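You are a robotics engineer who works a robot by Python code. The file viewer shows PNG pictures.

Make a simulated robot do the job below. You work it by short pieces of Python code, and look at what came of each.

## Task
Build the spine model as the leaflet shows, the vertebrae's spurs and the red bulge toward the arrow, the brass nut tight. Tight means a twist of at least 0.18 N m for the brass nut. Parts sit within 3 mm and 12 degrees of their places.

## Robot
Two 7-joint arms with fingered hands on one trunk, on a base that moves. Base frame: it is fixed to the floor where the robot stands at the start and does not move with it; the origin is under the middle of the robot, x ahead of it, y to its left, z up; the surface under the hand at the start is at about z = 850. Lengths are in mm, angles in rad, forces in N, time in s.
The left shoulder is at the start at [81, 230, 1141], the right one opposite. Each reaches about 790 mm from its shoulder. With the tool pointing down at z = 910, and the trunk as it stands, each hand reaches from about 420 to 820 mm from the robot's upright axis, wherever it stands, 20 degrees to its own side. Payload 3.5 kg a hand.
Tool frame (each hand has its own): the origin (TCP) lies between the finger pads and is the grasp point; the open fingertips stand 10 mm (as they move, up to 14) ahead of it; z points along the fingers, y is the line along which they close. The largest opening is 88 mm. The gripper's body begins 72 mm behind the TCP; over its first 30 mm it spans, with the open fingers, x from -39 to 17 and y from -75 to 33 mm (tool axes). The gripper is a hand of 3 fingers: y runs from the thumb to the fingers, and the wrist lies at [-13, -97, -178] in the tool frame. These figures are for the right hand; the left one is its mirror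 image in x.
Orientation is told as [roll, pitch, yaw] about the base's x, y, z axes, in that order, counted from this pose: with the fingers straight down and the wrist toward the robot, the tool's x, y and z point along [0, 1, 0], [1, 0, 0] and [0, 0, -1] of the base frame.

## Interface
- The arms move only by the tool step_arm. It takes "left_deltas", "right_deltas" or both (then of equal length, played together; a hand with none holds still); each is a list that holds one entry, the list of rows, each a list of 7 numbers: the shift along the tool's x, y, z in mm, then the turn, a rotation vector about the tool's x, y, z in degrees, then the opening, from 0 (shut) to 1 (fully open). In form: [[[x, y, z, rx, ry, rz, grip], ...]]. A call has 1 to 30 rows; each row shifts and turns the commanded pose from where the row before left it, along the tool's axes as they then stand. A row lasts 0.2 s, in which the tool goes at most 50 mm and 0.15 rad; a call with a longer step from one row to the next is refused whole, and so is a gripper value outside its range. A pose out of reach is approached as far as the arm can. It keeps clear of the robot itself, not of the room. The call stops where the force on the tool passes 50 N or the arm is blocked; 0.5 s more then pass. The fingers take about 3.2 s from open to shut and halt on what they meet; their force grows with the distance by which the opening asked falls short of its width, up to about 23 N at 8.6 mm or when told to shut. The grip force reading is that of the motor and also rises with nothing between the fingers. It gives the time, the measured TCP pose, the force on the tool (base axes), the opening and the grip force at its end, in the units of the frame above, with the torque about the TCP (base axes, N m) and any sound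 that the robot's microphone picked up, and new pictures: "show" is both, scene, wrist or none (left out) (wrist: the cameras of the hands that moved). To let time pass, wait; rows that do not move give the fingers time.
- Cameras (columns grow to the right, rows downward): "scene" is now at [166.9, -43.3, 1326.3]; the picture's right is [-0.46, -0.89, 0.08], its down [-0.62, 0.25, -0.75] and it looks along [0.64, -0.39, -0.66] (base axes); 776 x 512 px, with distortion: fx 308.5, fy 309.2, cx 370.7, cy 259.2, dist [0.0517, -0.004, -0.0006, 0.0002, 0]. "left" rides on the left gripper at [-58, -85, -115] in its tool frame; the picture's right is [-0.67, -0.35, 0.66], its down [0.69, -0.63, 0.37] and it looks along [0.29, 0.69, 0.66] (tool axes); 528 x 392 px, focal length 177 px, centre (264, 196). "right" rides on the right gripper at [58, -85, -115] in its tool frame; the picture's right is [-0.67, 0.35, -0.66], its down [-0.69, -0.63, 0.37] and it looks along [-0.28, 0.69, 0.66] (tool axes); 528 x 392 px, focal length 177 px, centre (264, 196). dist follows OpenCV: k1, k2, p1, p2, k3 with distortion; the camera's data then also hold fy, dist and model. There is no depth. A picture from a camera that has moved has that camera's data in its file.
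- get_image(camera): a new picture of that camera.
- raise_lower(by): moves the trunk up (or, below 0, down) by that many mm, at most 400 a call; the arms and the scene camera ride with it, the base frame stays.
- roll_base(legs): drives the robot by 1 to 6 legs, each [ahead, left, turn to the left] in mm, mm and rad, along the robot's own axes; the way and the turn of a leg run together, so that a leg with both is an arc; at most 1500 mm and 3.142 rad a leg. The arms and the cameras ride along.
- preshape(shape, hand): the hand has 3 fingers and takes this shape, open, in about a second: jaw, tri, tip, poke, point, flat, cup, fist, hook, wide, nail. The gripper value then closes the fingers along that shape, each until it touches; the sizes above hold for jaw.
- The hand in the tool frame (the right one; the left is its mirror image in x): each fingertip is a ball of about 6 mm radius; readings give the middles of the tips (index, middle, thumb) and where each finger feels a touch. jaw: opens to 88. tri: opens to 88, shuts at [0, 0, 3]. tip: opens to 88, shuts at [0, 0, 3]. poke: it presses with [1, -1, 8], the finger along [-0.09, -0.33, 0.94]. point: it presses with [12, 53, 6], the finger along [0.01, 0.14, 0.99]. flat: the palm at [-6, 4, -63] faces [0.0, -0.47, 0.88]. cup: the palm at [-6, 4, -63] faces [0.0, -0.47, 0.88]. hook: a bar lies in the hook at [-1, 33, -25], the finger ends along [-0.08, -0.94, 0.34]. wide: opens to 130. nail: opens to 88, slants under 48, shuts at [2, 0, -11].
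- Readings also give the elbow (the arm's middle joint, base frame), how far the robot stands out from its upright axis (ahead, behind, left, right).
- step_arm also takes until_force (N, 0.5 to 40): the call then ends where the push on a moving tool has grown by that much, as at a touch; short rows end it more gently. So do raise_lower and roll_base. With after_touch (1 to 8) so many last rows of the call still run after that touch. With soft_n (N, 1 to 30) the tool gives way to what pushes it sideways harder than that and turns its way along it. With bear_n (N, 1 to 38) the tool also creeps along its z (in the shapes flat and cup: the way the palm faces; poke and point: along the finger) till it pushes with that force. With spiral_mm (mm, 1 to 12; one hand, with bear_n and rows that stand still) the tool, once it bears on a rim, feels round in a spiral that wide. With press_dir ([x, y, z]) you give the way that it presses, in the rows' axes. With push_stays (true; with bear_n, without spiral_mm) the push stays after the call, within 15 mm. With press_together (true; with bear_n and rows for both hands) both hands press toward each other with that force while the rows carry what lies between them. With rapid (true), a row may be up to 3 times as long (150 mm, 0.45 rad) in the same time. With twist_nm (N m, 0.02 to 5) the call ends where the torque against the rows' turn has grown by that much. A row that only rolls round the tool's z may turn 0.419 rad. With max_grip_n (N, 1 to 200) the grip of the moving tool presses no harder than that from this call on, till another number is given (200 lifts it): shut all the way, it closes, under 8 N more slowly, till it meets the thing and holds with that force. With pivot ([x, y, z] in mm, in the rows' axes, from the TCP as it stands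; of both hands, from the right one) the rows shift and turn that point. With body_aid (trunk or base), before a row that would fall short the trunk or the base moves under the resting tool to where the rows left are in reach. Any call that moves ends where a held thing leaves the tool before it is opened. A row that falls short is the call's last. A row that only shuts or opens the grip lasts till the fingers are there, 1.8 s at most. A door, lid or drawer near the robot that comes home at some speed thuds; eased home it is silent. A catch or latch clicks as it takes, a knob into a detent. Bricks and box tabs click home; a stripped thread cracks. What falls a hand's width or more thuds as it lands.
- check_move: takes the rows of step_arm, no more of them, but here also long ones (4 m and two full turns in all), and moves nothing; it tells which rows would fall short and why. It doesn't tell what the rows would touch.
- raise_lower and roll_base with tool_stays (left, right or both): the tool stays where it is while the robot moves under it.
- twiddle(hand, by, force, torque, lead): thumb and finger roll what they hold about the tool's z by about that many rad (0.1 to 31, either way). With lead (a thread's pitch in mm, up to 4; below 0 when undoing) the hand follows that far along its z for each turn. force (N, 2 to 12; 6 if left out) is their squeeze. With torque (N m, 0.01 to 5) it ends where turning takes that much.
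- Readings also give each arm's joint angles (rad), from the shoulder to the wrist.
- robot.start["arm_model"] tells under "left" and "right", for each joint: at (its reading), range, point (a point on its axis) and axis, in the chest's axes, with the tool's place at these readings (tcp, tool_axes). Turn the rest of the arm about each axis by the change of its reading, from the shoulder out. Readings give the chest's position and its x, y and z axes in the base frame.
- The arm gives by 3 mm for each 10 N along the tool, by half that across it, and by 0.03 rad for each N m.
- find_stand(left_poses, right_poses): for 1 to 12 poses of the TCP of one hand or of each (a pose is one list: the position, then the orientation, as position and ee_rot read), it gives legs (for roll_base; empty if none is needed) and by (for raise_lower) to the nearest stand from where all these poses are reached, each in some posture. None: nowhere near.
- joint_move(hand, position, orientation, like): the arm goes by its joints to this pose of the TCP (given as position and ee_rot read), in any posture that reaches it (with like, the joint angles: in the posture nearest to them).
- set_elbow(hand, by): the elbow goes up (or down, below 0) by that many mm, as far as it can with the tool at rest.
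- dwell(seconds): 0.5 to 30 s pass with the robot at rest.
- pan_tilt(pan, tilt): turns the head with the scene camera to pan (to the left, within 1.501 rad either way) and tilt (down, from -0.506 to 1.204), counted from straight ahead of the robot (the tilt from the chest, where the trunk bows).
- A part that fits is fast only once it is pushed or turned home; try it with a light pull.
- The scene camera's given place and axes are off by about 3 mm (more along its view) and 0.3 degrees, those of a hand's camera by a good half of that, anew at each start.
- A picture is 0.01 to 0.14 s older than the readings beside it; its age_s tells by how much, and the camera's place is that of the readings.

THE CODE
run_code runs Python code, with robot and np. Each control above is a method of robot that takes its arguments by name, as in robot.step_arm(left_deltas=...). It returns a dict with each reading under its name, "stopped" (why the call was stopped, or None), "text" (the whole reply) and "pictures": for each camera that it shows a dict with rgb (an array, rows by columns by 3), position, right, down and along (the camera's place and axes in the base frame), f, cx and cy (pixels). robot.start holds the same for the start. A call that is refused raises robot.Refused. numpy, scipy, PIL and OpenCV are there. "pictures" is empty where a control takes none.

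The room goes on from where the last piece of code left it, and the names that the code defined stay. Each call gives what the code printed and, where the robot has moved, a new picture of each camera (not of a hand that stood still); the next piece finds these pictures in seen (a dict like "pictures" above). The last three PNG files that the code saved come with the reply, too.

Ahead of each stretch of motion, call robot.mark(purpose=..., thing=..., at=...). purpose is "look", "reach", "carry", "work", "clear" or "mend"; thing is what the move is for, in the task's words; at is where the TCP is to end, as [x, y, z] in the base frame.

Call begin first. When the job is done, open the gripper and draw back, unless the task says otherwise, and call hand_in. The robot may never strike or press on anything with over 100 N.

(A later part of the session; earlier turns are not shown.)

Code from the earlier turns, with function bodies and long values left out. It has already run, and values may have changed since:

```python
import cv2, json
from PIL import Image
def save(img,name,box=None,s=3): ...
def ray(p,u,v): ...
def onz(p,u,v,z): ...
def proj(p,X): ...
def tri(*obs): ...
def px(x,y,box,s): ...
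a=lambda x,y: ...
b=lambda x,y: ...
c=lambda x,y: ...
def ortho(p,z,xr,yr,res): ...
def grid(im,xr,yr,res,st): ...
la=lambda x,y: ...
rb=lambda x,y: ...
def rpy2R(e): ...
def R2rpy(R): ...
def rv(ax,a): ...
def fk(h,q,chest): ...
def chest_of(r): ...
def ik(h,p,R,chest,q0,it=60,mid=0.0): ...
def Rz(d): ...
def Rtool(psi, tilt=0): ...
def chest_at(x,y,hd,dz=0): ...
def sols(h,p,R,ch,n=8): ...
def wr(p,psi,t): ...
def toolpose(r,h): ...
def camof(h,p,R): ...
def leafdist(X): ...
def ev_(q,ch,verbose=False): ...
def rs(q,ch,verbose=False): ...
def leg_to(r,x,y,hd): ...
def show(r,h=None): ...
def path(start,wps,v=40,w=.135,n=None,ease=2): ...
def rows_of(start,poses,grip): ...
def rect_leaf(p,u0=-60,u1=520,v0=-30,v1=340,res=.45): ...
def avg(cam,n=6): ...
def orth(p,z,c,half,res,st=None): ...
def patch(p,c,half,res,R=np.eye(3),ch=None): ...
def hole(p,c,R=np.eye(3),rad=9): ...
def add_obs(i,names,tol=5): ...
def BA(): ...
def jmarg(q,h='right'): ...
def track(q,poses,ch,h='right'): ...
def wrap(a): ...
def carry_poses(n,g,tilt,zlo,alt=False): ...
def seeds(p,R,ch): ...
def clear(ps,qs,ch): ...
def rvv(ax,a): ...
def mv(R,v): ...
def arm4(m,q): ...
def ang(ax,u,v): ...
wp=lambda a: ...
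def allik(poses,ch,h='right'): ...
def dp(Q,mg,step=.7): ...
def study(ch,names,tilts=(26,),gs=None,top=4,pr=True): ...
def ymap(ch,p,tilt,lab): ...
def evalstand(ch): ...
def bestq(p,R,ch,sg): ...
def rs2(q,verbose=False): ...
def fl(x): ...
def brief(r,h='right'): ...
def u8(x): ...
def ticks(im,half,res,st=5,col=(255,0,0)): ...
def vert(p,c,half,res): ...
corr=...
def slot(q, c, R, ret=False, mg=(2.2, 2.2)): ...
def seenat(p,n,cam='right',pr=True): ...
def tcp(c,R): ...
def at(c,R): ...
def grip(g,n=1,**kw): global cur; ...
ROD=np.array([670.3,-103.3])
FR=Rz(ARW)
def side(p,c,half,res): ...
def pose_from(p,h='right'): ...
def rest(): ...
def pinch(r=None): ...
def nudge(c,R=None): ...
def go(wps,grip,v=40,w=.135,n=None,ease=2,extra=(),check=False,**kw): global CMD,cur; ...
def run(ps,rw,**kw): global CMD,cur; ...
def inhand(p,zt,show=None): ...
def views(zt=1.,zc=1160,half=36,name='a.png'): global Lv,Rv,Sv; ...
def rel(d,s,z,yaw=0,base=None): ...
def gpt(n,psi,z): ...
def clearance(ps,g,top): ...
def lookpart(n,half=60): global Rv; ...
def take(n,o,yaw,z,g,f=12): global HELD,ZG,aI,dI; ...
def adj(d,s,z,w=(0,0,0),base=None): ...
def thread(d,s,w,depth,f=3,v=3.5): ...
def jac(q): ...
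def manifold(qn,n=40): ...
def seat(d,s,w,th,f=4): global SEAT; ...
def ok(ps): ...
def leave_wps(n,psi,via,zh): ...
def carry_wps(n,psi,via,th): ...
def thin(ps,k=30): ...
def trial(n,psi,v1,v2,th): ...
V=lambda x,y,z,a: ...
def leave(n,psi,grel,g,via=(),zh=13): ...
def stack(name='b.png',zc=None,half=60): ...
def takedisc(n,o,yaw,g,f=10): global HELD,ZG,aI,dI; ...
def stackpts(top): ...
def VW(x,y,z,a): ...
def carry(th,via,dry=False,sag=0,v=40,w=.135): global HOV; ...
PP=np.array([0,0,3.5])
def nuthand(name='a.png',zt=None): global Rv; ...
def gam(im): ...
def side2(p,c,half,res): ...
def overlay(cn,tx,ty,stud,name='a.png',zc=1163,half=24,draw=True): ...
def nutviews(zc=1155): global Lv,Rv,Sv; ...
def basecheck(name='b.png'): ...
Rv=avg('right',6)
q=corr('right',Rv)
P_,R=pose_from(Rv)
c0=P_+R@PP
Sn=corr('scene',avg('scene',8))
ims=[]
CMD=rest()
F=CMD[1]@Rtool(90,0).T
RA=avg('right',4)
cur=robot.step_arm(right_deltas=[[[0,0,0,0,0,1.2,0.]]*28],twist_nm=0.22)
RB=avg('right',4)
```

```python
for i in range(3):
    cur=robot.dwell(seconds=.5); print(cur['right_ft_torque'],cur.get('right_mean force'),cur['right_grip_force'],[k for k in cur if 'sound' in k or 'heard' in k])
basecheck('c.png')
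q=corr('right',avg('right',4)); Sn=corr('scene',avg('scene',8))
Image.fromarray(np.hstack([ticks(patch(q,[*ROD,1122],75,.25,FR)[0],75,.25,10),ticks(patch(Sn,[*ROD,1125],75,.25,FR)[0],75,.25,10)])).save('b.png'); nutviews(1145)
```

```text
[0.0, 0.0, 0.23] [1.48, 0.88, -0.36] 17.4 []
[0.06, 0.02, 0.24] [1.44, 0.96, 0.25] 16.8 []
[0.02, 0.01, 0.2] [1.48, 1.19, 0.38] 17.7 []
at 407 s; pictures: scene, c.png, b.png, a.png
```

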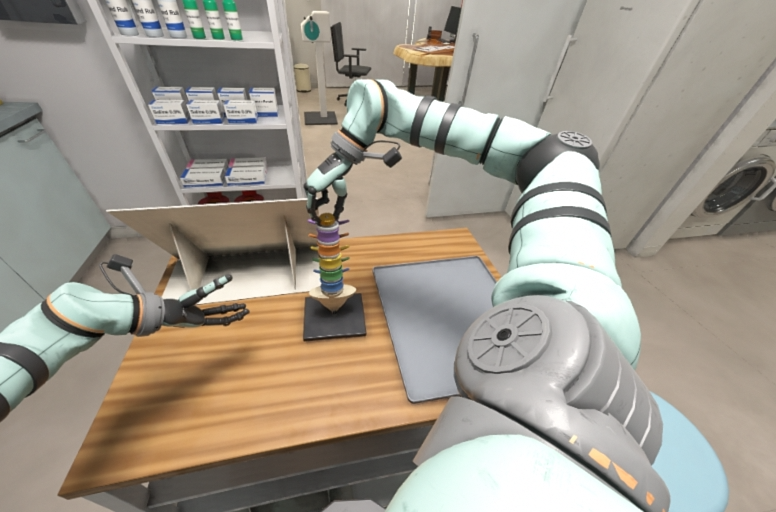

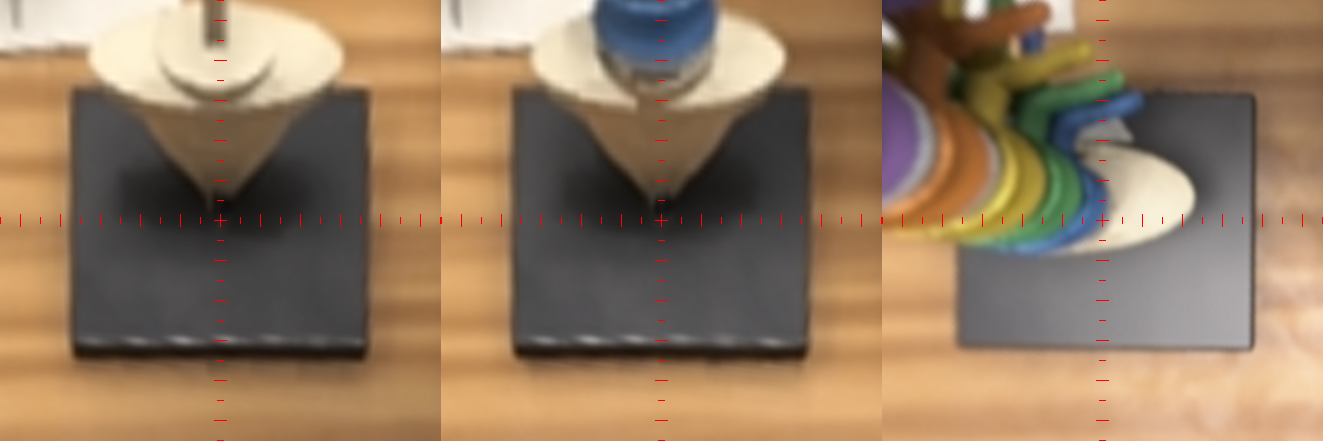

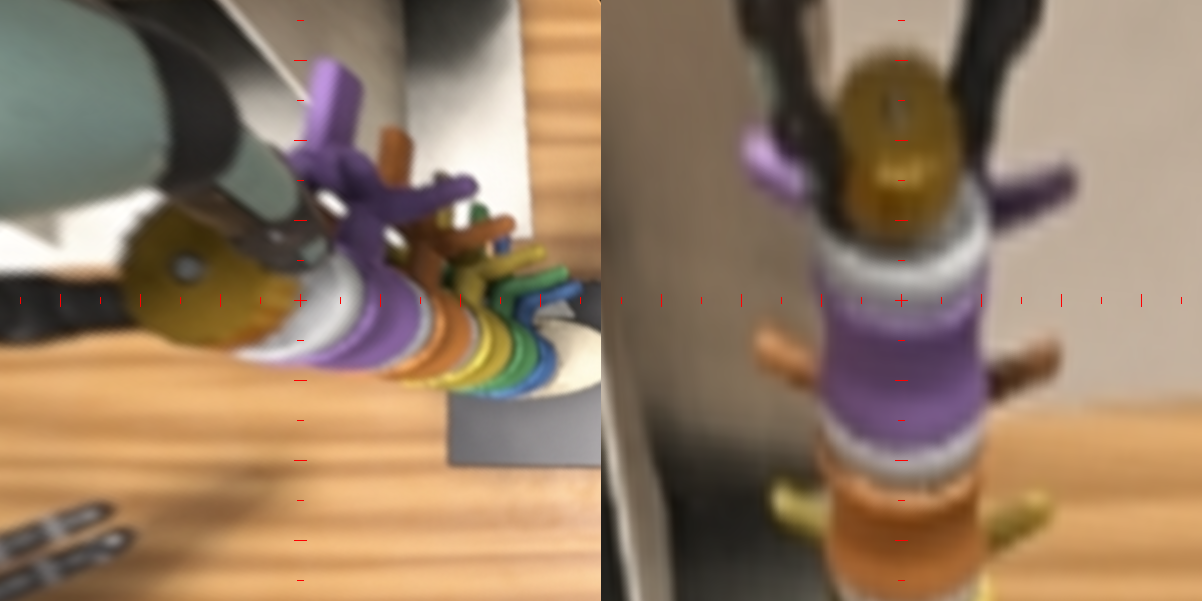

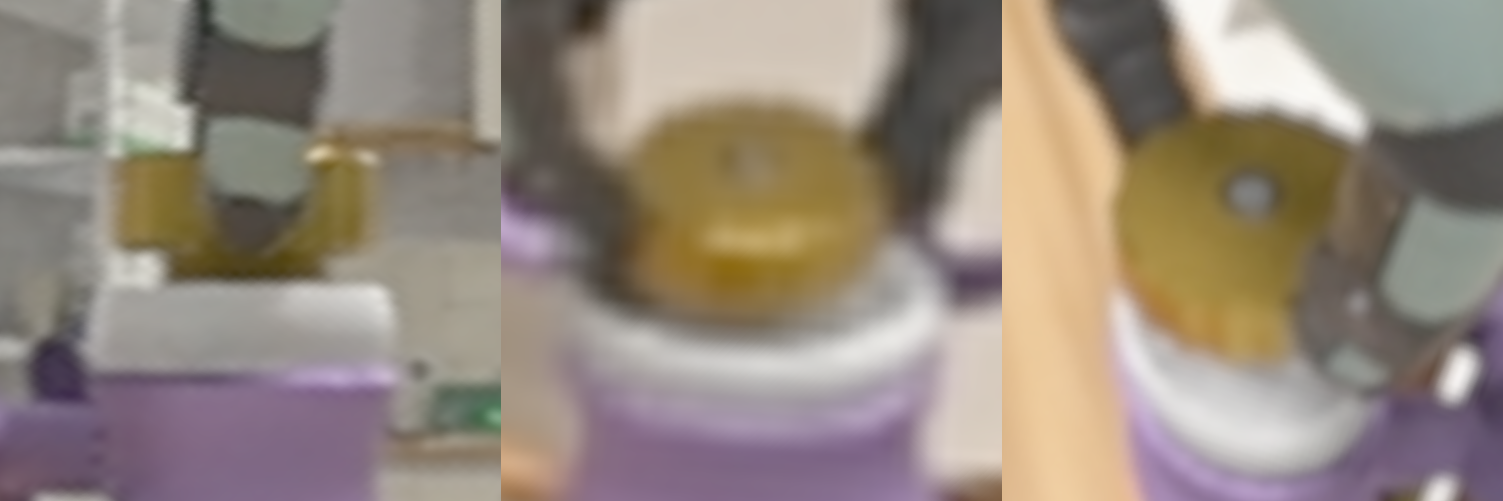

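```python
CMD=rest(); endp=CMD[0]+[-110,-90,100]
robot.mark(purpose='clear',thing='spine model',at=fl(endp))
grip(.55)
psr=path(CMD,[(CMD[0]+[0,0,40],CMD[1]),(endp,Rtool(80,0))],v=30); rwr=rows_of(CMD,psr,1.)
s0=toolpose(cur,'left'); psl=path(s0,[(s0[0]+[-90,90,40],s0[1])],n=len(psr)); rwl=rows_of(s0,psl,1.)
txt=robot.check_move(left_deltas=[rwl],right_deltas=[rwr])['text']; print(txt)
if txt.startswith('every'):
    cur=robot.step_arm(left_deltas=[rwl],right_deltas=[rwr]); brief(cur)
stack('a.png',zc=1050,half=125)
q=corr('right',avg('right',6)); Sn=corr('scene',avg('scene',10)); Ln=corr('left',avg('left',8))
Image.fromarray(np.hstack([ticks(patch(x,[*ROD,1140],60,.2,FR)[0],60,.2,10) for x in (q,Sn)])).save('b.png')
Image.fromarray(np.hstack([side2(x,[*ROD,1060],125,.35)[0] for x in (q,Ln)])).save('c.png')
```

```text
t 408.2 stop None p [ 669.8 -104.7 1154.8] psi 93.3 tilt 0.1 side -0.3 F [0.8, -0.6, -0.5] T [0.0, 0.0, 0.0] w 47.2 gf 0.1 
  tips [[0.1, 29.7, 2.9], [-8.4, -2.3, -40.4], [0.0, -30.9, 2.3]] q [0.848, 1.6, -0.674, 1.593, -1.389, 1.515, 1.738]
   left_mean force [-0.06, -0.08, 0.08]
   right_mean force [0.41, 0.18, -0.11]
every row is in reach
left fingertips at the last pose, as now bent (base frame): [[555.0, 175.0, 1045.0], [542.0, 172.0, 1042.0], [536.0, 179.0, 1142.0]]
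right fingertips at the last pose, as now bent (base frame): [[564.0, -164.0, 1252.0], [566.0, -197.0, 1295.0], [553.0, -224.0, 1253.0]]
t 411.2 stop None p [ 558.4 -191.7 1255.2] psi 79.8 tilt 0.0 side 0.0 F [-0.4, 0.3, 0.4] T [-0.02, 0.02, 0.0] w 85.8 gf 0.1 
  tips [[0.5, 48.1, 0.9], [-8.4, -2.3, -40.4], [0.3, -50.0, 1.3]] q [0.862, 2.358, -0.862, 1.948, -0.77, 1.33, 1.677]
at 411 s; pictures: scene, right, left, a.png, b.png, c.png
```

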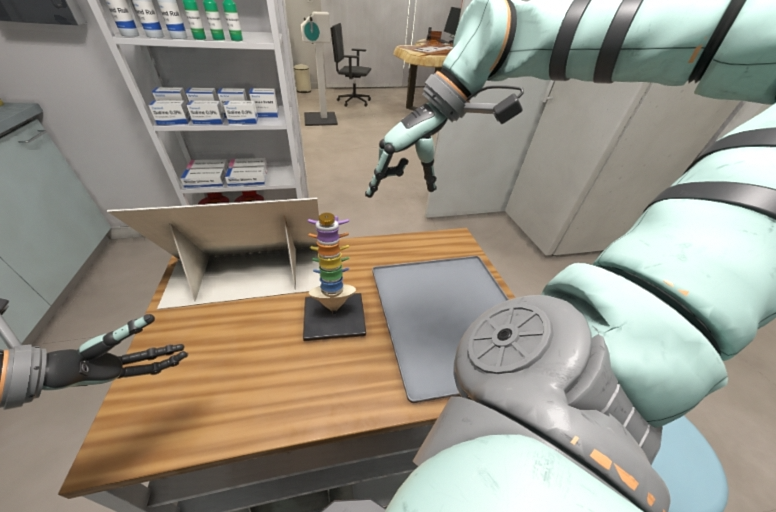

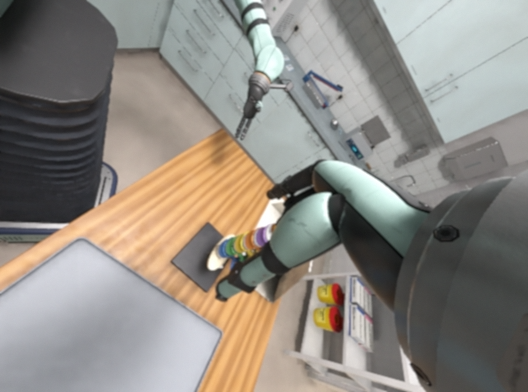

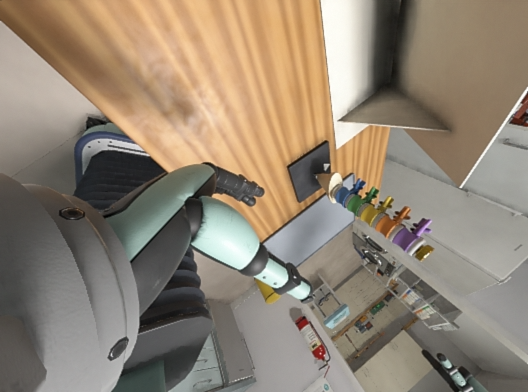

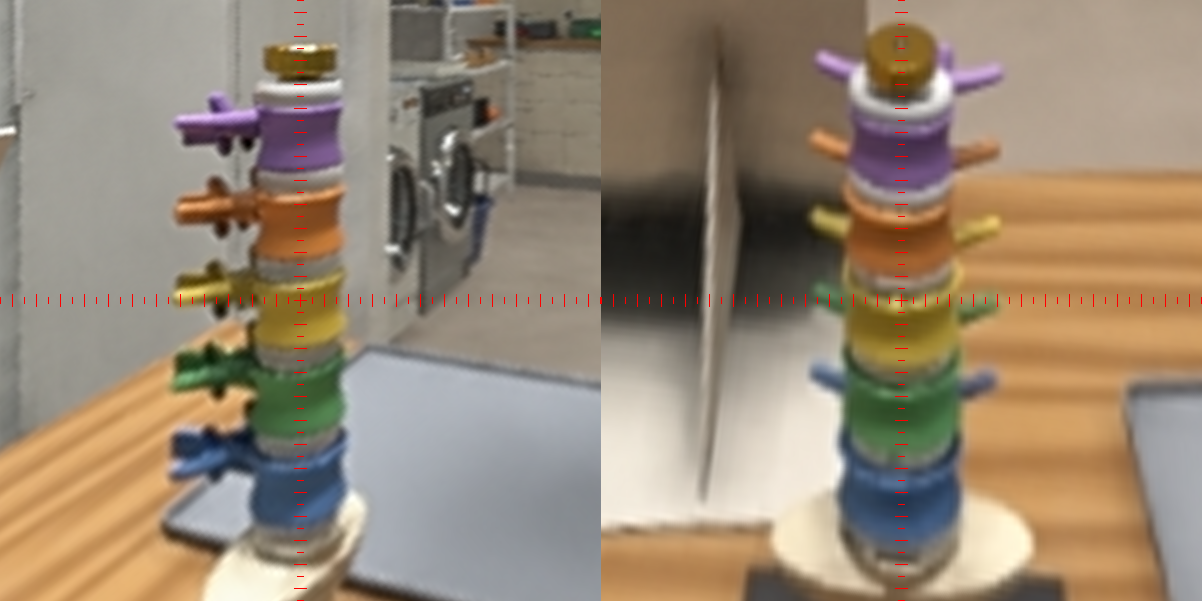

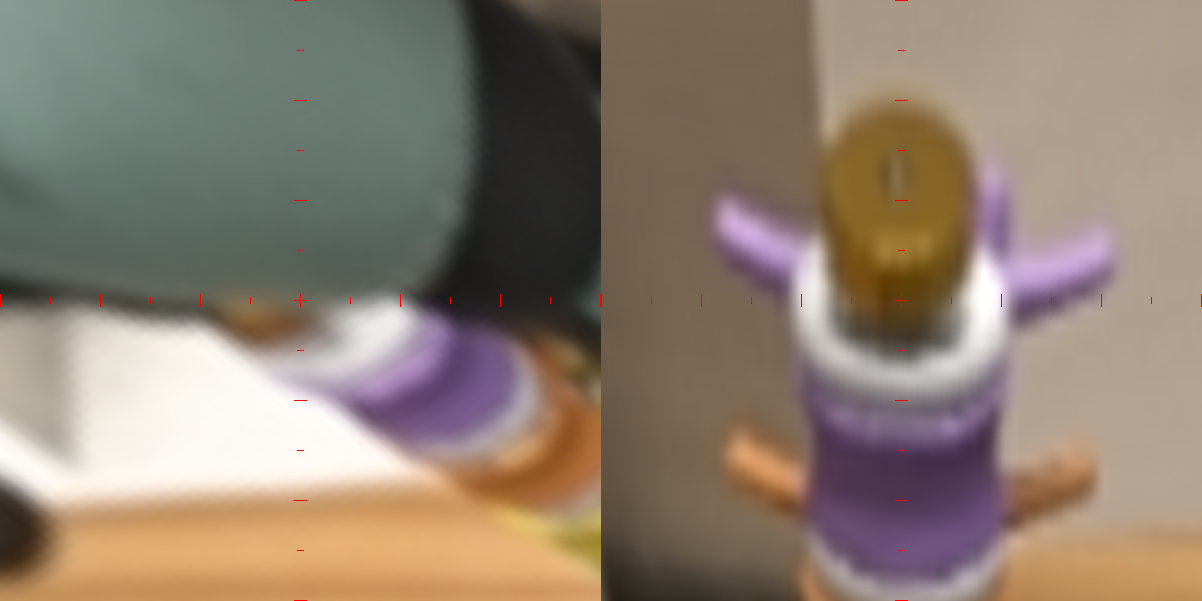

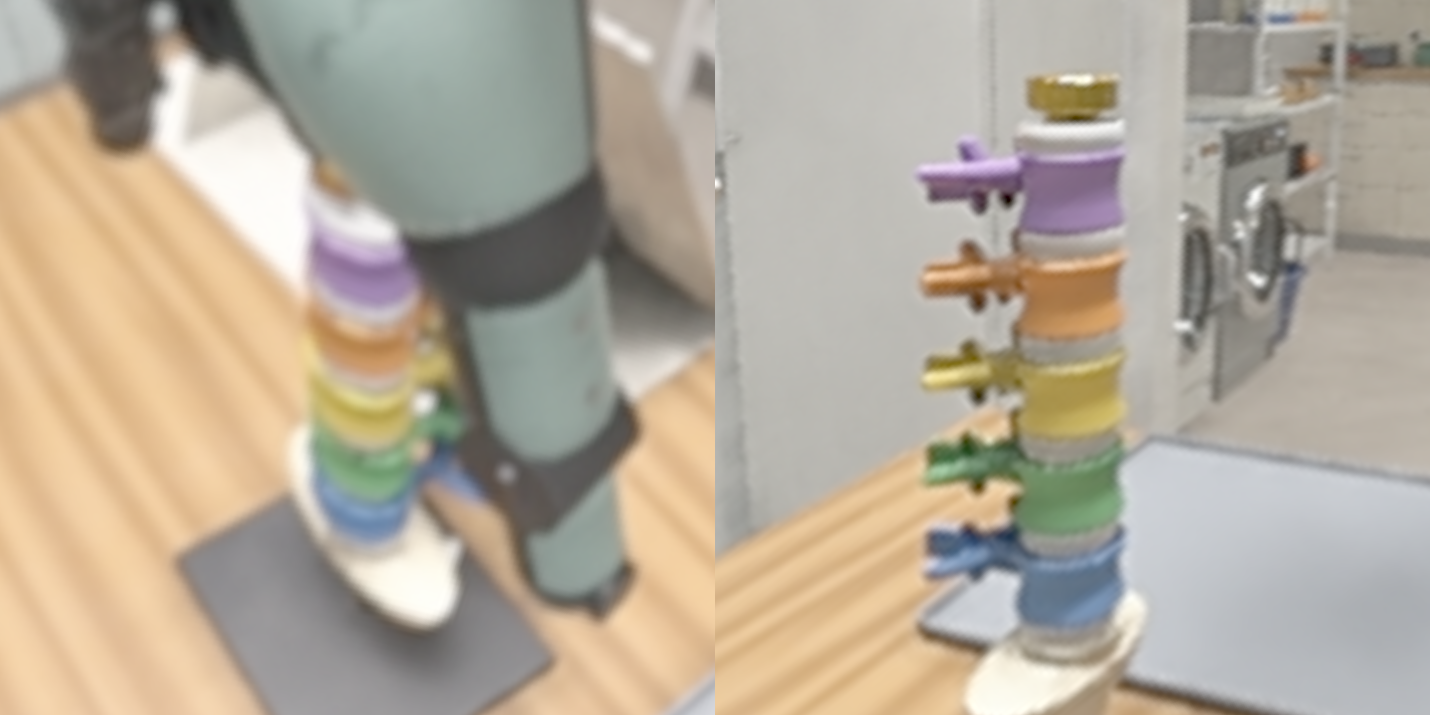

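Request:
hand_in()

```text
Handed in.
```

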